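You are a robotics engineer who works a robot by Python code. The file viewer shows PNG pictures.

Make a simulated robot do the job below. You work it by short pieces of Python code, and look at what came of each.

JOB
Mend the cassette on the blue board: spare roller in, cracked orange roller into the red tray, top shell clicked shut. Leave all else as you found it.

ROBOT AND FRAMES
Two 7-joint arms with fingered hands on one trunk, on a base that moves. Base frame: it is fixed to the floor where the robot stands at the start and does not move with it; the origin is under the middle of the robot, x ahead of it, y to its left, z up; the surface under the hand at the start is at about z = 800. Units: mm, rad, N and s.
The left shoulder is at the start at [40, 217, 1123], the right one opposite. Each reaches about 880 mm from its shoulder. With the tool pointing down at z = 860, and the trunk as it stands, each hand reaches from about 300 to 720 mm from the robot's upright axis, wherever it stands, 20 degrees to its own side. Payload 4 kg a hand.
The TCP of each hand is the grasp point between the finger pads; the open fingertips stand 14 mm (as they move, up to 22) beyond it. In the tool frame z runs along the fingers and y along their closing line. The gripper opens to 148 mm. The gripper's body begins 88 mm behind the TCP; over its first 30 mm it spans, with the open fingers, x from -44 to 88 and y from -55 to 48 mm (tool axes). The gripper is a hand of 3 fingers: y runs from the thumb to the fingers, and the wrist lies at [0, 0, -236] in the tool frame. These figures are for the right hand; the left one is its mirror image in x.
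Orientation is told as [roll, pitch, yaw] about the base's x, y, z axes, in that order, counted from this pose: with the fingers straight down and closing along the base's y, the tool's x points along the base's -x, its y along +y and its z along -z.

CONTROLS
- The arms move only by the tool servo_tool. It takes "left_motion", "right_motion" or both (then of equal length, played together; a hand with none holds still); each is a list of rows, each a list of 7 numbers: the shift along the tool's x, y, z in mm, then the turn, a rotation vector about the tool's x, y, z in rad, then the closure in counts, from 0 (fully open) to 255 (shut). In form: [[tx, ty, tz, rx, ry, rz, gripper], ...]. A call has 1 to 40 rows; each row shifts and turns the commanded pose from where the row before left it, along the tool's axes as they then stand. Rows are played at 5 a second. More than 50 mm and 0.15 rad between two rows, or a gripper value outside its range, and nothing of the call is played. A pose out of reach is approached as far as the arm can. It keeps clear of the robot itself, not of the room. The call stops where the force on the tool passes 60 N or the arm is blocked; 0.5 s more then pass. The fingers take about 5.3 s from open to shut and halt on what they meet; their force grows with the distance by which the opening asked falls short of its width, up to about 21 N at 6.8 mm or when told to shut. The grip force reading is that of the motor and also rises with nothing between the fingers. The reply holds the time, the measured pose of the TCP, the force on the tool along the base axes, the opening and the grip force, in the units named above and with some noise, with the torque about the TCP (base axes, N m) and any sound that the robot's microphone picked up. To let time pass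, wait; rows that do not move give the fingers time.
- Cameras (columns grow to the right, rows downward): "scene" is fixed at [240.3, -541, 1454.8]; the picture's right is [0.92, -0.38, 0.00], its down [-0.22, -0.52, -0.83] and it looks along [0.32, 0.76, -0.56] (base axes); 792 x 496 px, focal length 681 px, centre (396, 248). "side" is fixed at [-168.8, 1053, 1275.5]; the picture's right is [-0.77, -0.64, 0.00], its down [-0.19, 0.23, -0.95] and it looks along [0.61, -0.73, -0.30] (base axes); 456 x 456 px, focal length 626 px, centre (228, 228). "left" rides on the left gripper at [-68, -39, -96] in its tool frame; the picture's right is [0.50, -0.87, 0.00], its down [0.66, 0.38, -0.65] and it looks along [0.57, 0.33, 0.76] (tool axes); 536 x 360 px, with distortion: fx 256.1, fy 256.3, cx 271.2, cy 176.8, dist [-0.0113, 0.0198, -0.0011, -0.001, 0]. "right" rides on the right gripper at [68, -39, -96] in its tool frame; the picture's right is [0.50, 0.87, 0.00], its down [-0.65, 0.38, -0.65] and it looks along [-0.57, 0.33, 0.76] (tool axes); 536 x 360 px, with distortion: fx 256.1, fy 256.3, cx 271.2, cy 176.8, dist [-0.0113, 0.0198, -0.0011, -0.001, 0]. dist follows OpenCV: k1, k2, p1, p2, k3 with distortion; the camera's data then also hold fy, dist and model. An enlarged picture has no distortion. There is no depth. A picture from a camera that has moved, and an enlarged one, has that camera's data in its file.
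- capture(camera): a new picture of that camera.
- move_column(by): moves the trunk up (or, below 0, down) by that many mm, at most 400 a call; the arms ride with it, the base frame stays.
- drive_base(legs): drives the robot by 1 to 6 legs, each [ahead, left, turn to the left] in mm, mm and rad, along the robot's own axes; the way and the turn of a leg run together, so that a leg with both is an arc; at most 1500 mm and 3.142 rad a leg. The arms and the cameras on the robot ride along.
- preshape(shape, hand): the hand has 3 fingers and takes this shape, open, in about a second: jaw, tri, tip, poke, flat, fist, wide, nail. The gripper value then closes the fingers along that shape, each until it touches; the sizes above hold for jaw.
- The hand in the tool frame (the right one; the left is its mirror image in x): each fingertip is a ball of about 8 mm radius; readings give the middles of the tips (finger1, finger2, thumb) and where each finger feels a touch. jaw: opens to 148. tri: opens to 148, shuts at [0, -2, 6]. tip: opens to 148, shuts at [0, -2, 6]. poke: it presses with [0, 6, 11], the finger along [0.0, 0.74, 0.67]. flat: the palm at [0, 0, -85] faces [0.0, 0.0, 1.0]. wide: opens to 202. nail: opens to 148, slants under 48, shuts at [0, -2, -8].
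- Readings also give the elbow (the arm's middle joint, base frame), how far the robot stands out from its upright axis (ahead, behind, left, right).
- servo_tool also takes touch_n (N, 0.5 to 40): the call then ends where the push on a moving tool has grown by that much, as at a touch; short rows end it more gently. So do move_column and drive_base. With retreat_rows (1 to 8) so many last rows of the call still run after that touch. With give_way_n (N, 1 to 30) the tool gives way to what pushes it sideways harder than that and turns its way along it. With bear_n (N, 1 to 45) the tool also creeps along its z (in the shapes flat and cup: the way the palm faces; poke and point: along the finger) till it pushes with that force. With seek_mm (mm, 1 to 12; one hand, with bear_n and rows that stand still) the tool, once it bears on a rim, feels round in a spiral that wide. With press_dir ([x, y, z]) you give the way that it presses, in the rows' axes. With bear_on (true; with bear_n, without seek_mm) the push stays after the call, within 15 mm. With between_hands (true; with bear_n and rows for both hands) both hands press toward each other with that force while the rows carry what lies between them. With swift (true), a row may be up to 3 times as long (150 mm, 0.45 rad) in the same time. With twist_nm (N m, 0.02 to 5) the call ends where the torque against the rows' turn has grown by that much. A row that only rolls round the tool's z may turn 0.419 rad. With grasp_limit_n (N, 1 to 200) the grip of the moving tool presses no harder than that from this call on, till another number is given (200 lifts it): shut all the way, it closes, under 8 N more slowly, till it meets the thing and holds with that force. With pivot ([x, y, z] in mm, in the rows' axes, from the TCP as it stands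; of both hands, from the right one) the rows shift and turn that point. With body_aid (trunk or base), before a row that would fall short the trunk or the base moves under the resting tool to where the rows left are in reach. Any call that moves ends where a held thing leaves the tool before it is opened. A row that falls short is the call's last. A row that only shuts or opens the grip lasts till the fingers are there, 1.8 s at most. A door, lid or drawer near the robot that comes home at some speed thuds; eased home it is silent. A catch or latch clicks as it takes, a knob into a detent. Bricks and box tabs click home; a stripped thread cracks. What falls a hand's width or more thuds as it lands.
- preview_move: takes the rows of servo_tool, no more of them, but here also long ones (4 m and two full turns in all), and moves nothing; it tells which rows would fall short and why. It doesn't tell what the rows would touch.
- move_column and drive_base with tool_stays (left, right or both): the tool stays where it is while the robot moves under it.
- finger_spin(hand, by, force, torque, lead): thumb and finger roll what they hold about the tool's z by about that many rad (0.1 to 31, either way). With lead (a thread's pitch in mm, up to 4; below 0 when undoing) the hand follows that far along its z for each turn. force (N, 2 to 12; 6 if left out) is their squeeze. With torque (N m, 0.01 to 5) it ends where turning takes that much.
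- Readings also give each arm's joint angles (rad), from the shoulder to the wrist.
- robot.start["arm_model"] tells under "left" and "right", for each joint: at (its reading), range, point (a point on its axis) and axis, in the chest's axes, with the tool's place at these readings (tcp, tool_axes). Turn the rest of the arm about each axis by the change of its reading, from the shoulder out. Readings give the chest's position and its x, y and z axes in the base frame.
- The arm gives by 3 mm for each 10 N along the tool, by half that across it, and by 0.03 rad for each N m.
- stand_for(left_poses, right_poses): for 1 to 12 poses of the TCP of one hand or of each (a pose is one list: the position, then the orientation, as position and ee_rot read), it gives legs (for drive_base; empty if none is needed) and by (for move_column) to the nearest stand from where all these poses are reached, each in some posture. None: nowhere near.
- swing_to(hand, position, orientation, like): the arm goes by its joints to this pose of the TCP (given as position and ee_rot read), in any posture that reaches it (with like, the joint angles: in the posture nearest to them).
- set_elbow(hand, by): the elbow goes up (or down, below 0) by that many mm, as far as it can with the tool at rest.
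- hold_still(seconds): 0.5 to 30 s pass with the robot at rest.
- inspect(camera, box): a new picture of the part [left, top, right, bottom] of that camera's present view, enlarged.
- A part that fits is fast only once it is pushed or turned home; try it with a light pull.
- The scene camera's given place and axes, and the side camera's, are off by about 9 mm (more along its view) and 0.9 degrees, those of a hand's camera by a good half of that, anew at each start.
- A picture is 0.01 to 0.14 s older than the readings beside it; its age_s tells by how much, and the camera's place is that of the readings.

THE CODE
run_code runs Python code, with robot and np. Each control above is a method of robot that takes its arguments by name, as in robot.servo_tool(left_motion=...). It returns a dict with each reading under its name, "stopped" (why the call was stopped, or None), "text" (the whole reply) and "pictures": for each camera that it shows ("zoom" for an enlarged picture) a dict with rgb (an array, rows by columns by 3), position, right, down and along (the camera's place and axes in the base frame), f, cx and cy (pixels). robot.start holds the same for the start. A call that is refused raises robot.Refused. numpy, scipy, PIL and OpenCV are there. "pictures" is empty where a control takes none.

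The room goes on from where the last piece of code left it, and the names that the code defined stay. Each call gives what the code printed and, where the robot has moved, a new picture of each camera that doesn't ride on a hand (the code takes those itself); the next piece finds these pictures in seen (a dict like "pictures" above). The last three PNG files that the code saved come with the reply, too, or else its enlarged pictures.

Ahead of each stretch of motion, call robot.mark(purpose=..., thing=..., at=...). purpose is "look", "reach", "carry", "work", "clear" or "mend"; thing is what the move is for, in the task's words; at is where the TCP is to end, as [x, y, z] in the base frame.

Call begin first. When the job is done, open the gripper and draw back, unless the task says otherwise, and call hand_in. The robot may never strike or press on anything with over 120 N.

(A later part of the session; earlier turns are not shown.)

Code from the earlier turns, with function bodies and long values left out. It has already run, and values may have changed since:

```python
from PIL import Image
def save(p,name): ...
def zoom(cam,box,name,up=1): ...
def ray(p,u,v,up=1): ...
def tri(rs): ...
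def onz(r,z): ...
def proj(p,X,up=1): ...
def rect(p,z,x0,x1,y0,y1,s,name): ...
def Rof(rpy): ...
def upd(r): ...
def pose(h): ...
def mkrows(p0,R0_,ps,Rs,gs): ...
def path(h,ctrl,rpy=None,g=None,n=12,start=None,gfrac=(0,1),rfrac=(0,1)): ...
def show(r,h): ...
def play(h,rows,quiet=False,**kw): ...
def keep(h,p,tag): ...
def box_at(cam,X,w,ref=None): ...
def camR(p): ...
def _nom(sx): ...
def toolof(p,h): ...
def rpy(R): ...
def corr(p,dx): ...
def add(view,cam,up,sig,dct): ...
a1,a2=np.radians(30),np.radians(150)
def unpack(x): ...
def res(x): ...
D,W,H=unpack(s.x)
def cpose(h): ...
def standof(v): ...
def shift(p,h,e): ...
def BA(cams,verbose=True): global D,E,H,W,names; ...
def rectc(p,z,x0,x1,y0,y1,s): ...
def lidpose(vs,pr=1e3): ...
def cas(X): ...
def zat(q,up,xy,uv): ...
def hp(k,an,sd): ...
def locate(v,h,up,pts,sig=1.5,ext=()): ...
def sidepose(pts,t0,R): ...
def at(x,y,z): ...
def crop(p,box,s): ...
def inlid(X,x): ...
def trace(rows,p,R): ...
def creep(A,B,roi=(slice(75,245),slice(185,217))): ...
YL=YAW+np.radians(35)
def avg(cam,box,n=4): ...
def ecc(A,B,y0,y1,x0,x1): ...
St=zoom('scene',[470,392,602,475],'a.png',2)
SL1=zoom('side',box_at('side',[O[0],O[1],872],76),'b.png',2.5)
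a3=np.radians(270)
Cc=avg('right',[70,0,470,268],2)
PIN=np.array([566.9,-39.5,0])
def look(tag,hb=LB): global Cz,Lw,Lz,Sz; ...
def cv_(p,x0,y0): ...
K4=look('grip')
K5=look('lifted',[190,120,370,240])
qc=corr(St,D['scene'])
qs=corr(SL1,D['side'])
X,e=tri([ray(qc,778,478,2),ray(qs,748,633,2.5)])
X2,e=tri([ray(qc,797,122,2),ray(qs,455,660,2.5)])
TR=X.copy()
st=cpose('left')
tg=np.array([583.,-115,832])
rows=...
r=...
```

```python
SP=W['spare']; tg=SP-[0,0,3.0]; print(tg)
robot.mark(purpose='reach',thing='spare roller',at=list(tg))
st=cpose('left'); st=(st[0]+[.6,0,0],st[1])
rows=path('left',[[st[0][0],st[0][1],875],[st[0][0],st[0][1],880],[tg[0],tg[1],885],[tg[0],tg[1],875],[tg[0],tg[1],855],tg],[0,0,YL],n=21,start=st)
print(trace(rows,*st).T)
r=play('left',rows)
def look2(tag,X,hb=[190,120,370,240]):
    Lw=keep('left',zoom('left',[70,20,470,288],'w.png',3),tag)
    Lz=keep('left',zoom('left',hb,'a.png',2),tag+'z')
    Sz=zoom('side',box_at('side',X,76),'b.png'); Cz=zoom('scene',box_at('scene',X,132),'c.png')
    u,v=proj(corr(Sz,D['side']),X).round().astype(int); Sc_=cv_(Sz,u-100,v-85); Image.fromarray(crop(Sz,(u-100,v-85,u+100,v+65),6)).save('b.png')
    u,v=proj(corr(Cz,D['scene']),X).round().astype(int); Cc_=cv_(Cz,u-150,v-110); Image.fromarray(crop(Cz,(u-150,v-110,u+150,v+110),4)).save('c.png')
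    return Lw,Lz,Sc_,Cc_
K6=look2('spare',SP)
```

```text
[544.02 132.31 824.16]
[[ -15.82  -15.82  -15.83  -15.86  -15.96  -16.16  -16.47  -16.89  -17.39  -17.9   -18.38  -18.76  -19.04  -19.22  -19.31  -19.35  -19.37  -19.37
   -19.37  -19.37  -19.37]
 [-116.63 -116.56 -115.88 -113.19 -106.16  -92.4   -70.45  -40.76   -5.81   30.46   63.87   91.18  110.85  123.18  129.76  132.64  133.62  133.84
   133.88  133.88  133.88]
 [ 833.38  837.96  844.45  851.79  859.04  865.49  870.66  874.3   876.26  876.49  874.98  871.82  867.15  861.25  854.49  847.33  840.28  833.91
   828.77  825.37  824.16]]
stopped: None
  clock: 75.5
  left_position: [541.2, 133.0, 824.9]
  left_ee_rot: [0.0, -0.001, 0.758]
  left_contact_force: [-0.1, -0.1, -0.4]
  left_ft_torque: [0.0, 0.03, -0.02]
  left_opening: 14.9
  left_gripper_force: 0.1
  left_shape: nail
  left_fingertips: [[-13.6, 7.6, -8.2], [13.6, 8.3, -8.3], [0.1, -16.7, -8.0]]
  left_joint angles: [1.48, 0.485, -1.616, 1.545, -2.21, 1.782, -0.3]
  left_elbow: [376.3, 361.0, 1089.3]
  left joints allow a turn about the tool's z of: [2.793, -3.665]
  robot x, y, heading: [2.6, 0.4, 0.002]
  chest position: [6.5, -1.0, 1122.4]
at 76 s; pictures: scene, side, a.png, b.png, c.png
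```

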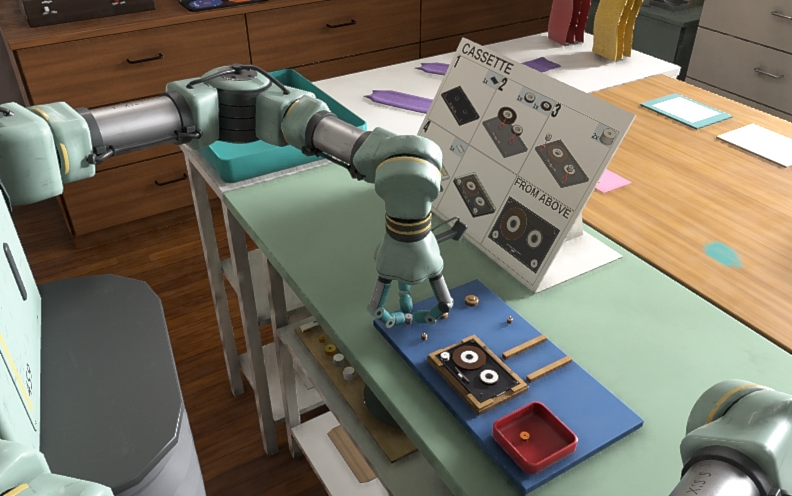

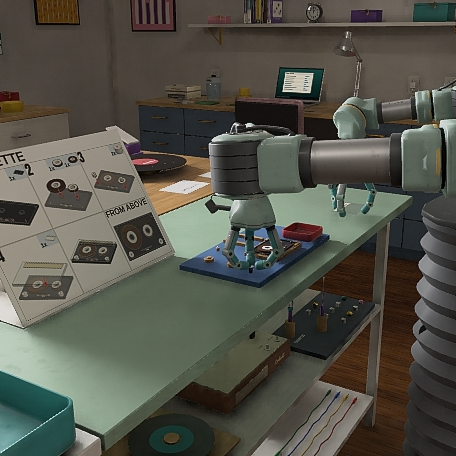

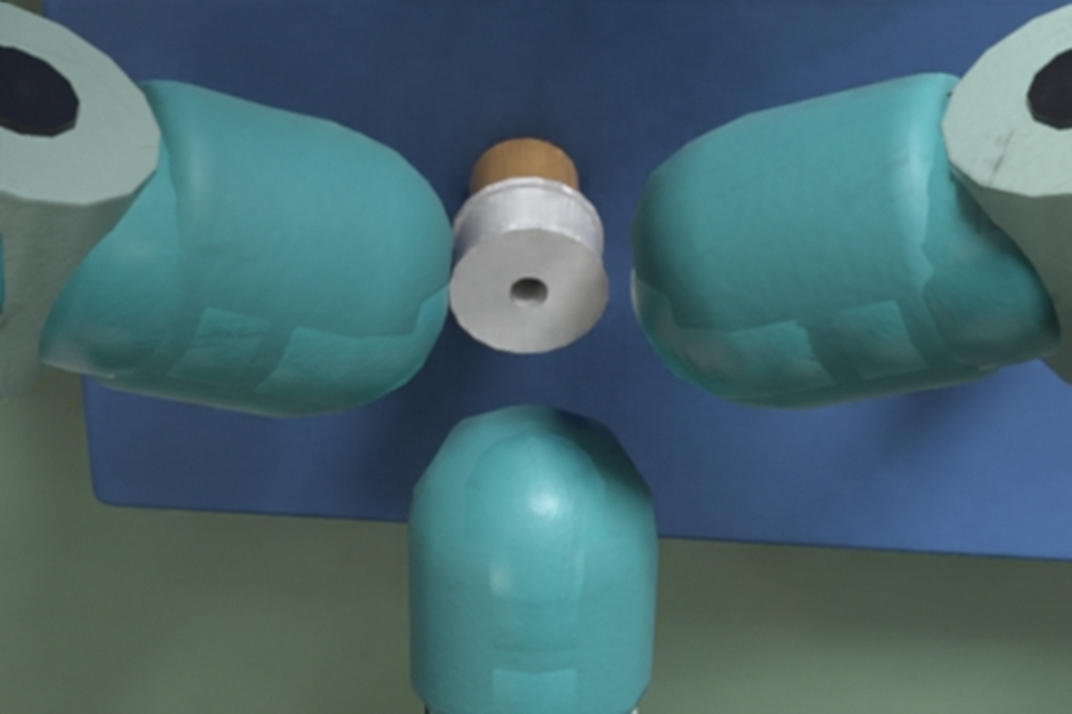

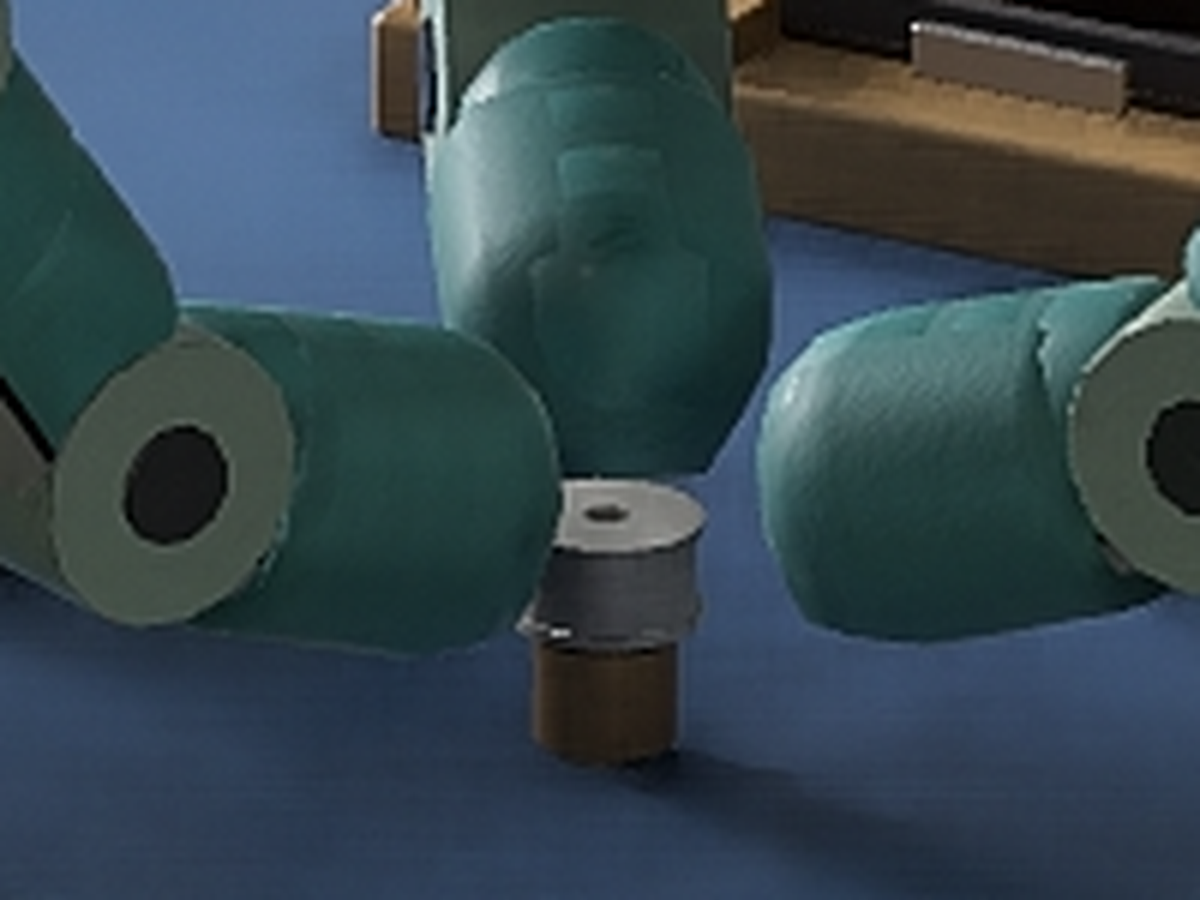

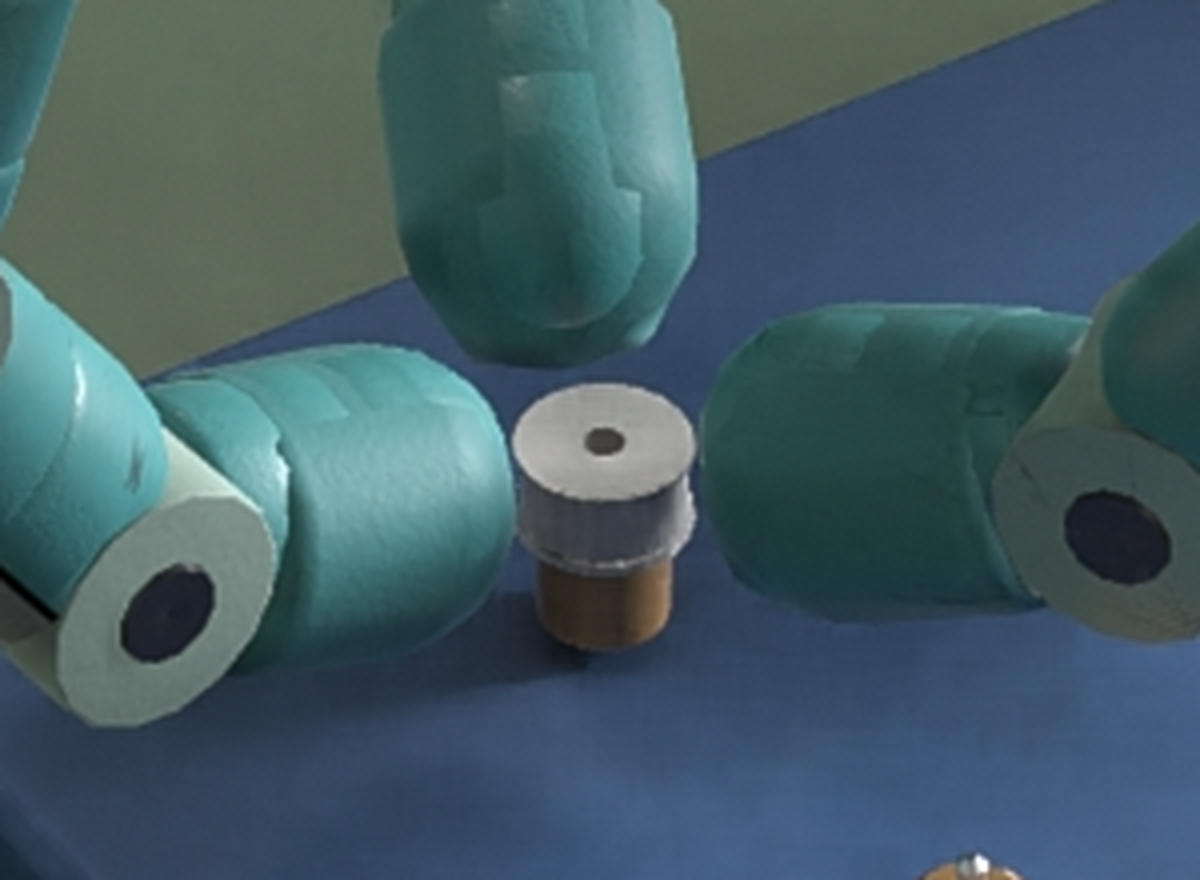

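```python
H['dn3']=H['dn2']+[1.1,0,0]; H['dt3']=H['dt2']+[1.5,0,0]
qs=corr(K6[2],D['side']); qc=corr(K6[3],D['scene'])
os_=proj(qs,SP,6)-[606,514]; oc=proj(qc,SP,4)-[604,441]; print(os_,oc)
q6,t6,R6=locate(K6[1],'left',2,dict(spare=(529,291)),ext=[(qs,6,hp('dn3',a2,-1),os_+(176,485)),(qc,4,hp('dn3',a1,-1),oc+(168,612)),(qc,4,hp('dt3',a3,1),oc+(1117,537))])
off=R6.T@(SP-t6); print(off)
```

```text
[-1.31 -1.66] [-2.96  1.1 ]
locate [ 0.66 -1.44  0.56  0.18  3.43  5.68] rms 1.53 tcp [542.2  131.48 824.42] [-21.29 133.33 824.42] [  1.78   0.73 764.48]
[-1.88 -0.65 -2.74]
at 76 s; pictures: none, as the robot has not moved
```

```python
r=play('left',[[-.9,-.3,.5,0,0,0,228],[-.9,-.3,.6,0,0,0,228],[0,0,0,0,0,0,232],[0,0,0,0,0,0,240],[0,0,0,0,0,0,250],[0,0,0,0,0,0,250],[0,0,0,0,0,0,250]],grasp_limit_n=3)
K7=look2('sparegrip',SP)
```

```text
stopped: None
  clock: 78.5
  left_position: [543.5, 132.5, 823.3]
  left_ee_rot: [0.0, -0.001, 0.758]
  left_contact_force: [-0.2, 0.2, -0.2]
  left_mean force: [-0.15, 0.25, 0.11]
  left_ft_torque: [0.02, -0.01, 0.01]
  left_opening: 6.4
  left_gripper_force: 3.1
  left_shape: nail
  left_fingertips: [[-8.6, 4.5, -8.3], [9.3, 5.4, -8.4], [0.0, -10.7, -9.0]]
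  left_touch: [[-3.6, 3.0, -1.0], [3.9, 2.2, -2.0], [-0.9, -4.8, -2.1]]
  left_joint angles: [1.478, 0.483, -1.618, 1.536, -2.21, 1.78, -0.305]
  left_elbow: [376.0, 360.3, 1090.7]
  left joints allow a turn about the tool's z of: [2.793, -3.665]
  robot x, y, heading: [2.6, 0.4, 0.002]
  chest position: [6.4, -1.0, 1122.4]
at 79 s; pictures: scene, side, a.png, b.png, c.png
```

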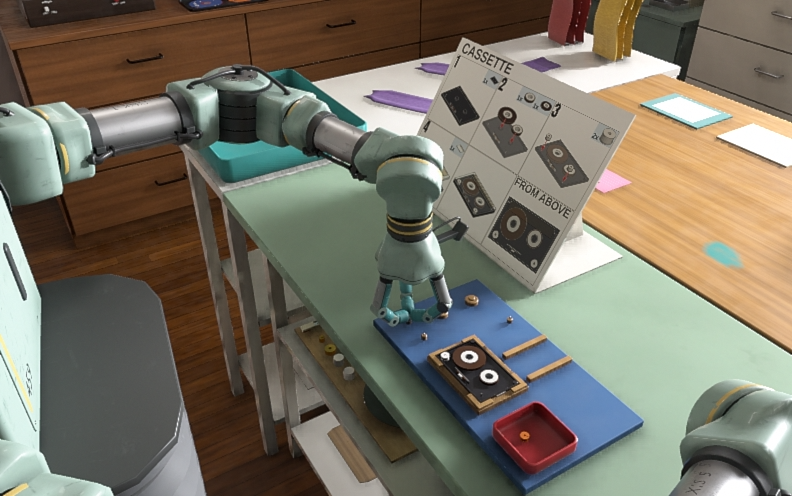

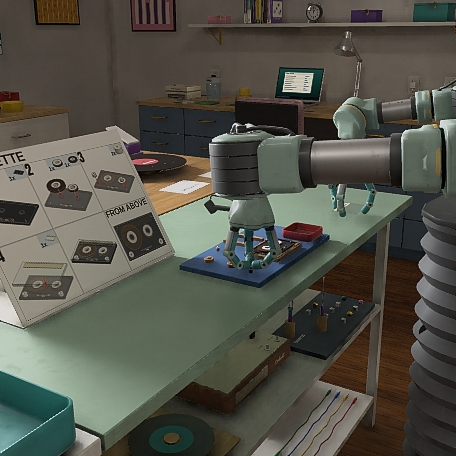

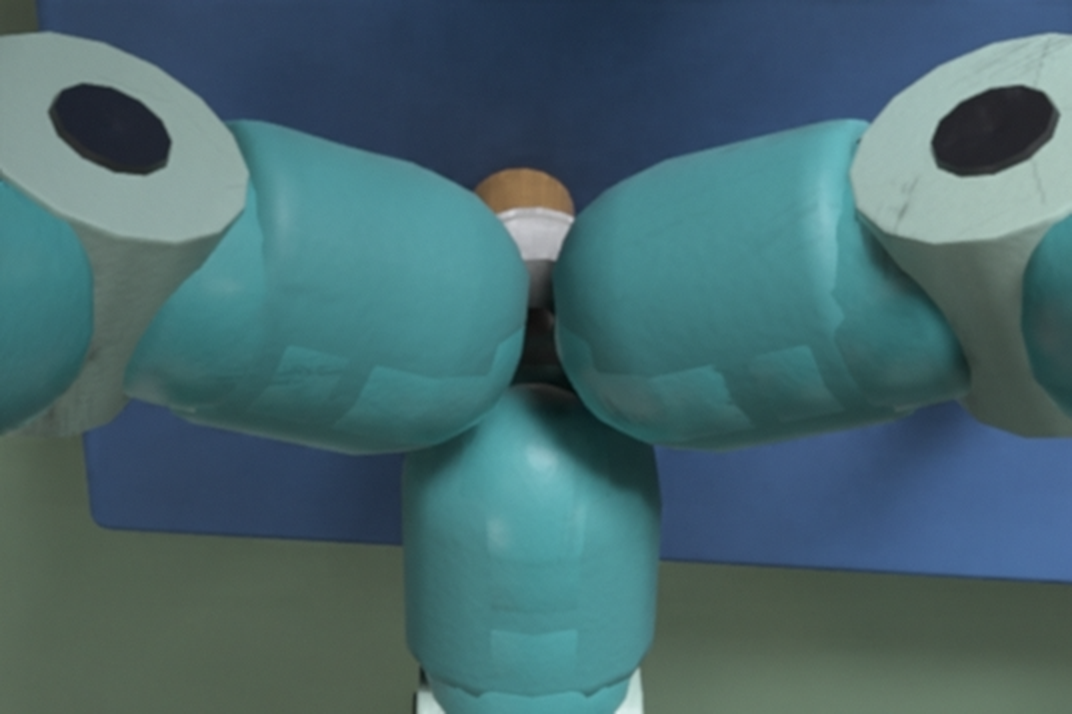

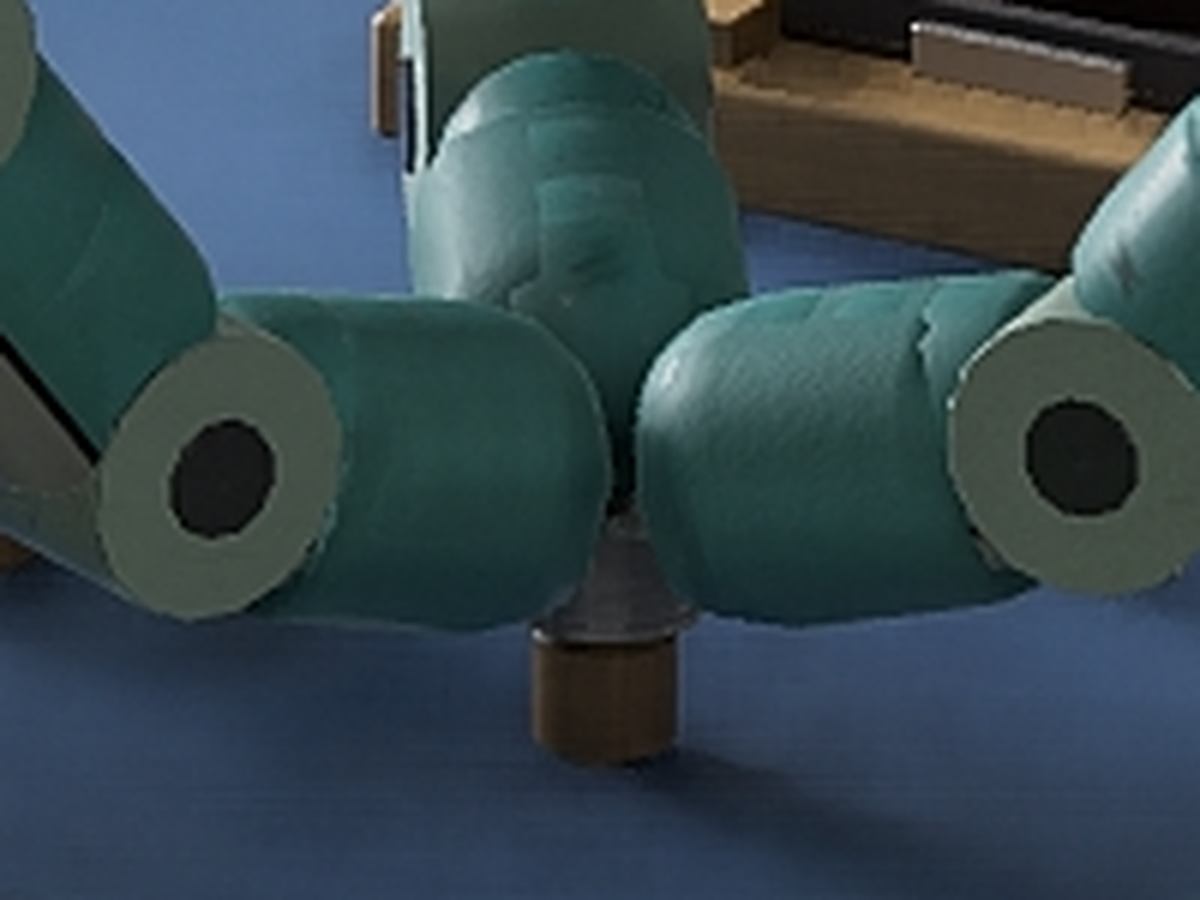

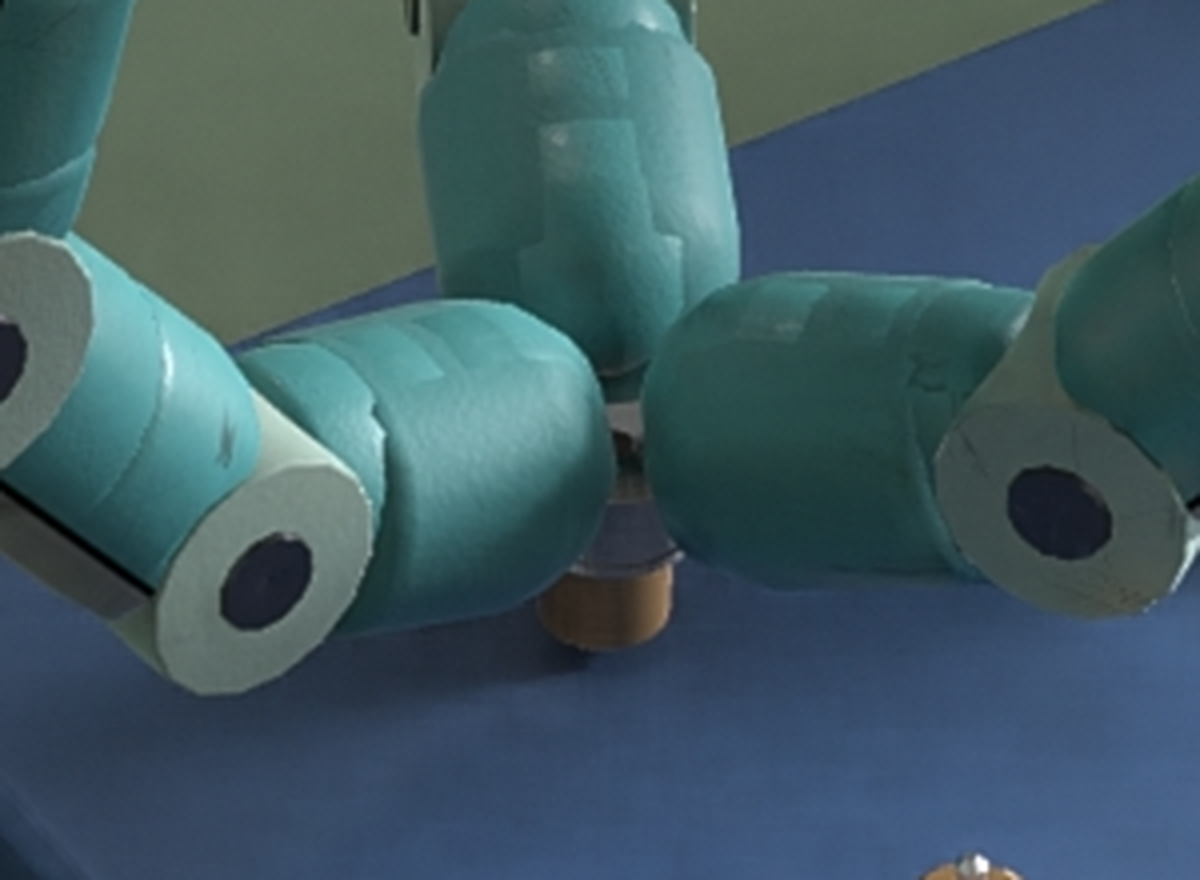

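```python
print(pose('left')[0], PIN)
robot.mark(purpose="carry",thing="spare roller",at=[566,-39,833])
rows=[[0,0,-d,0,0,0,250] for d in (1,2,2.5,3,3.5)]
r=play('left',rows)
K8=look2('sp_lift',SP+[0,0,5])
print(cpose('left')[0], rpy(cpose('left')[1]))
```

```text
[543.5 132.5 823.3] [566.9 -39.5   0. ]
stopped: None
  clock: 80.0
  left_position: [543.2, 134.4, 835.4]
  left_ee_rot: [0.0, -0.001, 0.758]
  left_contact_force: [-0.2, 0.4, 0.1]
  left_ft_torque: [0.0, 0.01, -0.04]
  left_opening: 6.4
  left_gripper_force: 2.4
  left_shape: nail
  left_fingertips: [[-8.6, 4.5, -8.3], [9.3, 5.4, -8.4], [0.0, -10.7, -9.0]]
  left_touch: [[-4.2, 3.5, -0.6], [4.1, 2.7, -1.9], [-1.4, -4.6, -2.1]]
  left_joint angles: [1.501, 0.487, -1.616, 1.543, -2.197, 1.798, -0.312]
  left_elbow: [375.1, 362.0, 1098.1]
  left joints allow a turn about the tool's z of: [2.793, -3.665]
  robot x, y, heading: [2.6, 0.4, 0.002]
  chest position: [6.5, -1.0, 1122.4]
[544.06 133.34 834.43] [-0.   -0.    0.76]
at 80 s; pictures: scene, side, a.png, b.png, c.png
```

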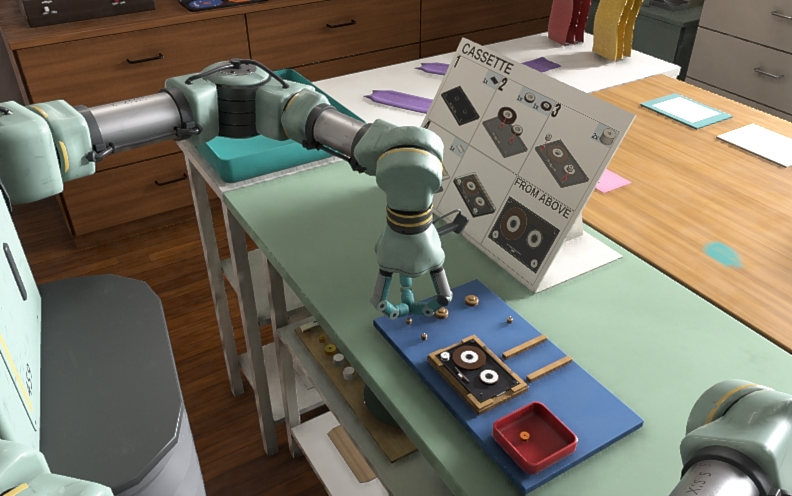

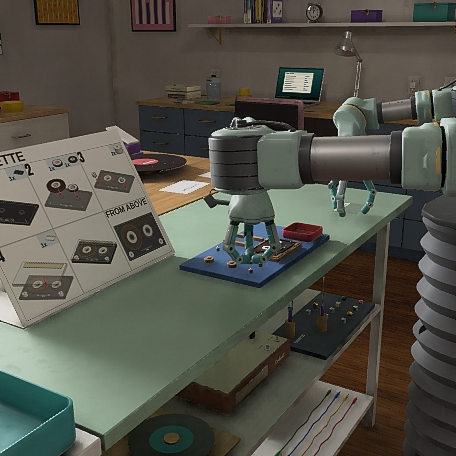

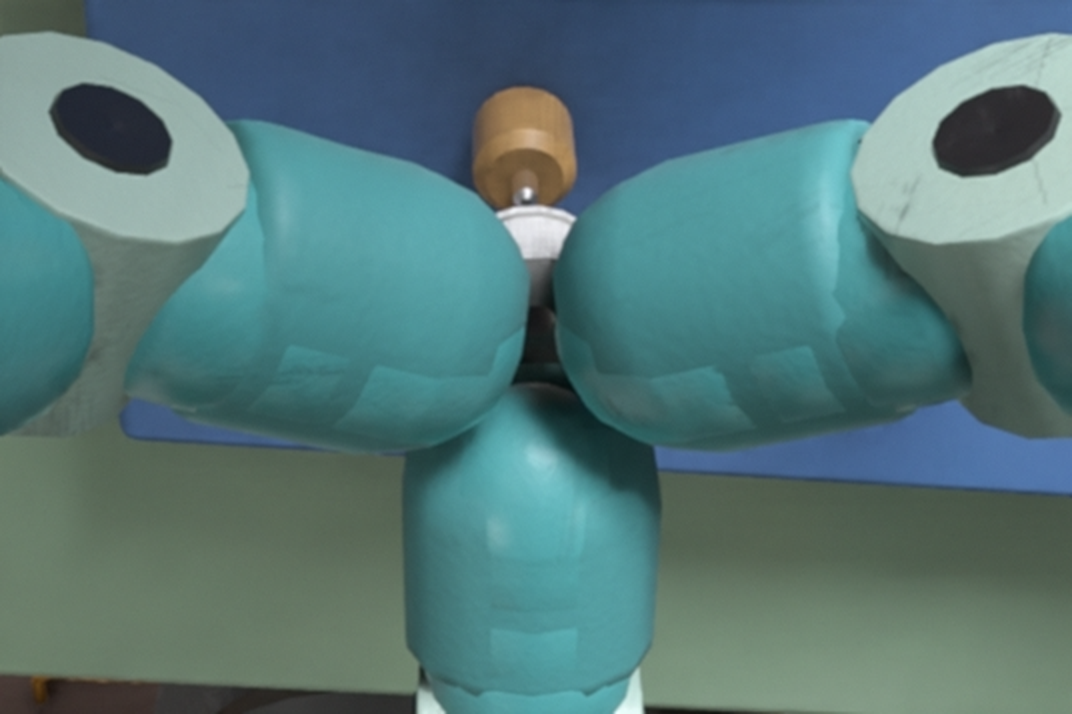

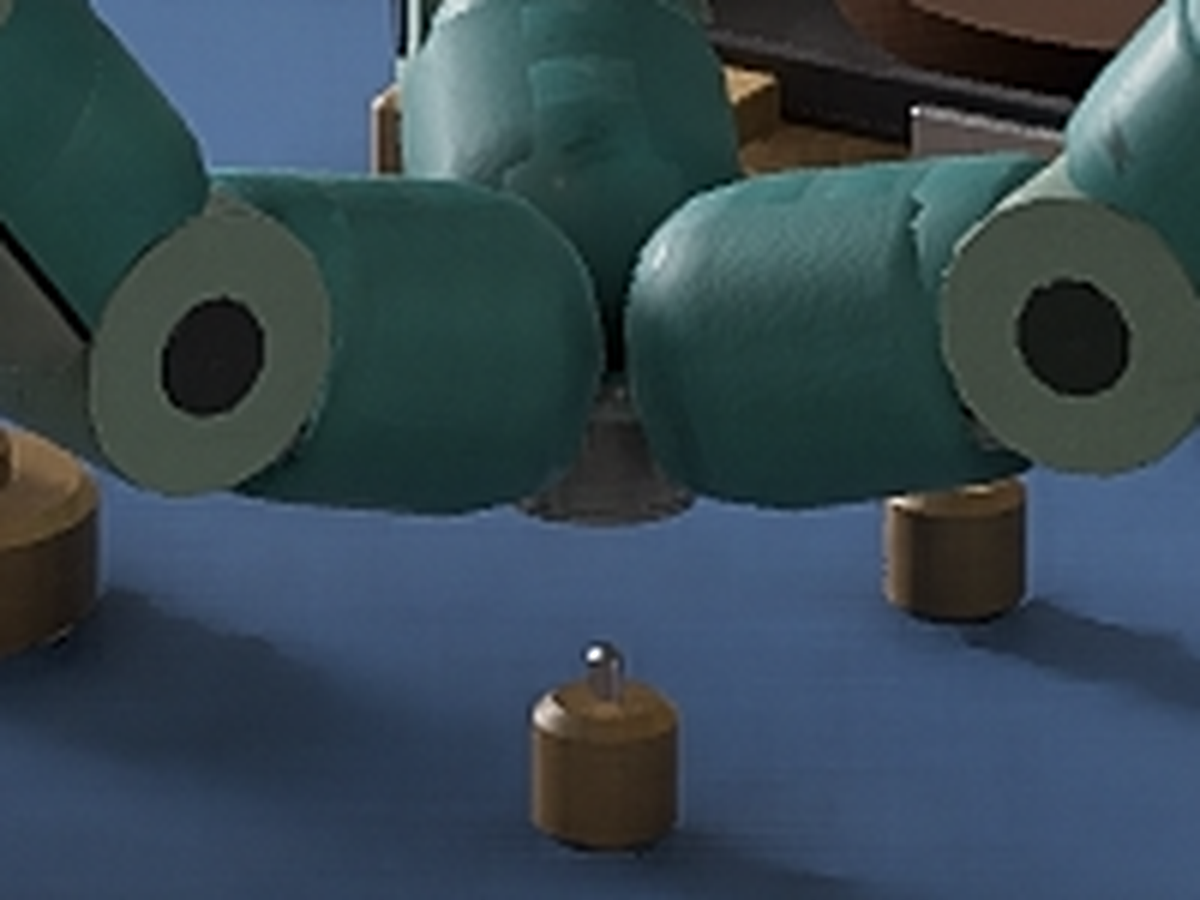

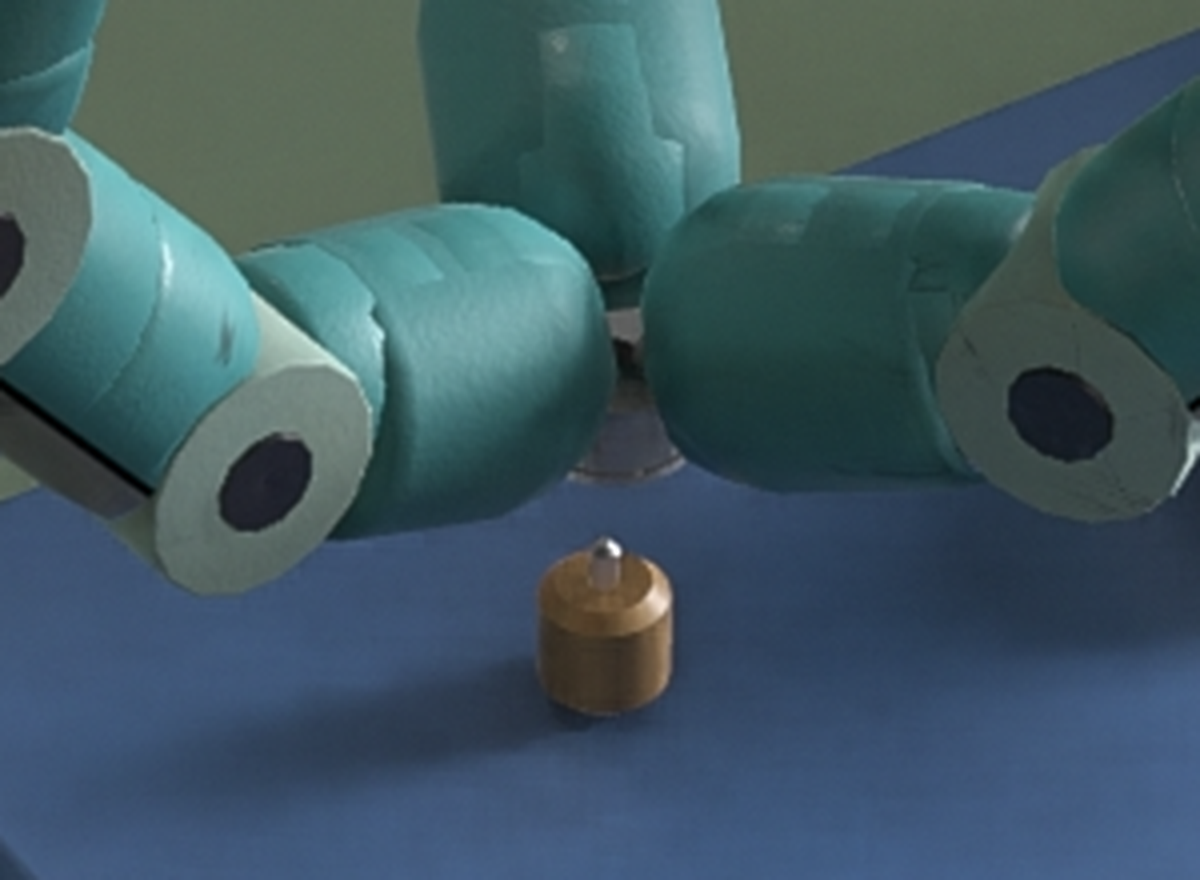

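```python
zoom('scene',[416,325,548,420],'a.png',1.6)
zoom('scene',[420,30,640,295],'b.png',2)
Image.fromarray(np.asarray(K5[1]['rgb']).astype(np.uint8)).resize((1072,714),Image.LANCZOS).save('c.png')
print(pose('left')[0]); print(toolof(K4[0],'left')[0],toolof(K4[1],'left')[0],toolof(K5[0],'left')[0],toolof(K5[1],'left')[0])
print(np.mean([cpose('left')[0] for _ in range(8)],0))
```

```text
[543.2 134.4 835.4]
[565.86 -39.93 825.32] [565.86 -39.93 825.32] [565.37 -39.83 833.93] [565.37 -39.83 833.93]
[544.06 133.34 834.43]
at 80 s; pictures: a.png, b.png, c.png
```

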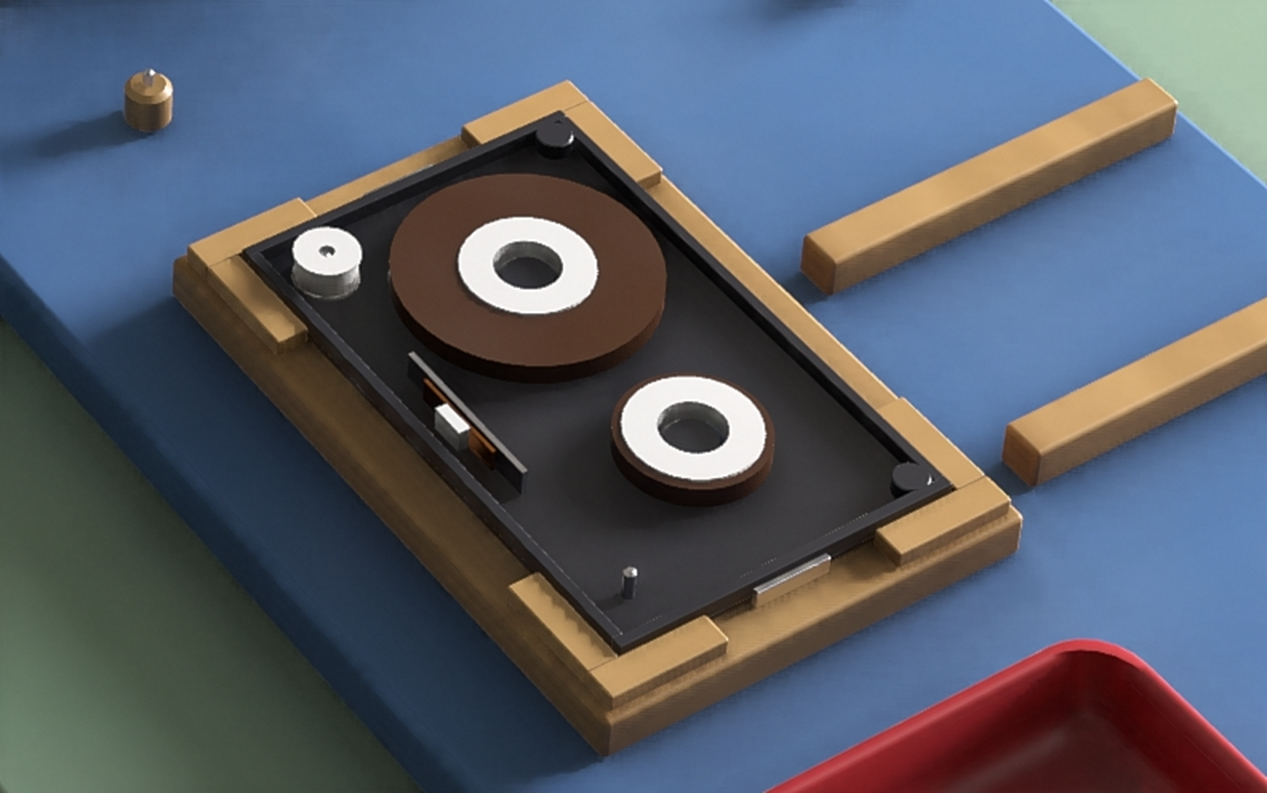

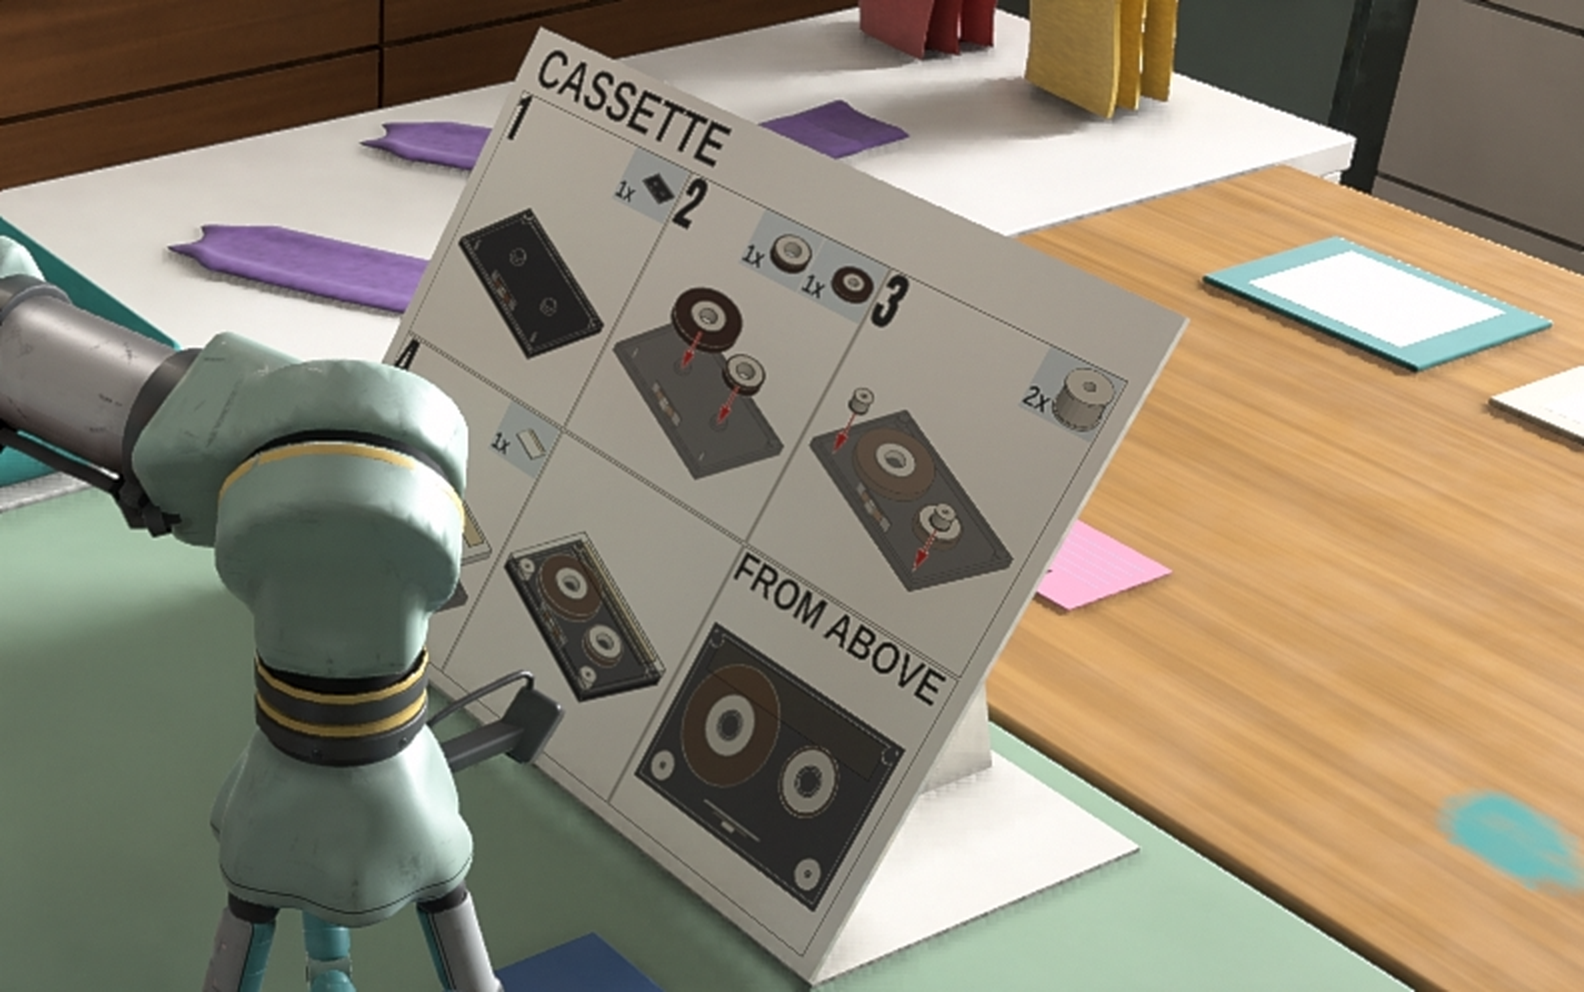

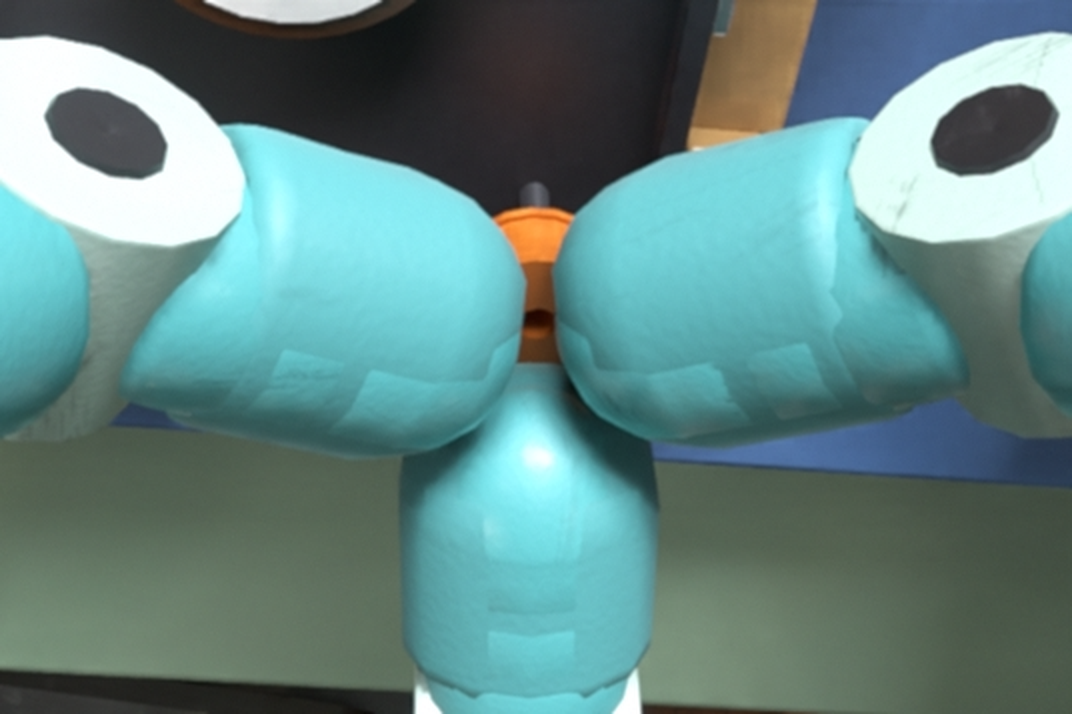

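```python
p0=pose('left')[0]
tg=p0+np.array([21.8,-170.85,0.3])
rows=path('left',[p0+[0,0,30],tg+[0,0,30],tg],n=14)
print(trace(rows,*pose('left')))
r=play('left',rows,touch_n=None) if False else play('left',rows)
K9=look('sp_hover',[190,120,370,240])
print(cpose('left')[0], rpy(cpose('left')[1])*1e3)
```

```text
[[-19.87 135.96 836.69]
 [-19.9  134.54 840.11]
 [-20.02 129.43 844.78]
 [-20.27 118.45 849.74]
 [-20.67 100.69 854.05]
 [-21.21  77.04 856.98]
 [-21.82  49.97 858.05]
 [-22.44  22.9  857.08]
 [-22.98  -0.75 854.23]
 [-23.38 -18.5  849.97]
 [-23.63 -29.49 845.06]
 [-23.75 -34.6  840.41]
 [-23.78 -36.02 836.99]
 [-23.78 -36.12 835.7 ]]
stopped: None
  clock: 83.2
  left_position: [566.5, -38.1, 835.9]
  left_ee_rot: [0.0, -0.001, 0.758]
  left_contact_force: [-0.1, 0.2, -0.5]
  left_ft_torque: [-0.01, 0.02, 0.02]
  left_opening: 6.2
  left_gripper_force: 2.6
  left_shape: nail
  left_fingertips: [[-8.6, 4.5, -8.3], [9.3, 5.4, -8.4], [0.0, -10.7, -9.0]]
  left_touch: [[-4.0, 2.9, -0.7], [3.7, 3.0, -1.8], [-0.9, -5.2, -2.2]]
  left_joint angles: [1.508, 0.023, -1.627, 1.108, -2.168, 1.796, -0.284]
  left_elbow: [404.9, 196.2, 1100.7]
  left joints allow a turn about the tool's z of: [2.793, -3.491]
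  robot x, y, heading: [2.6, 0.4, 0.002]
  chest position: [5.8, -1.4, 1122.9]
[565.67 -37.49 836.4 ] [  0.47  -3.18 758.64]
at 83 s; pictures: scene, side, a.png, b.png, c.png
```

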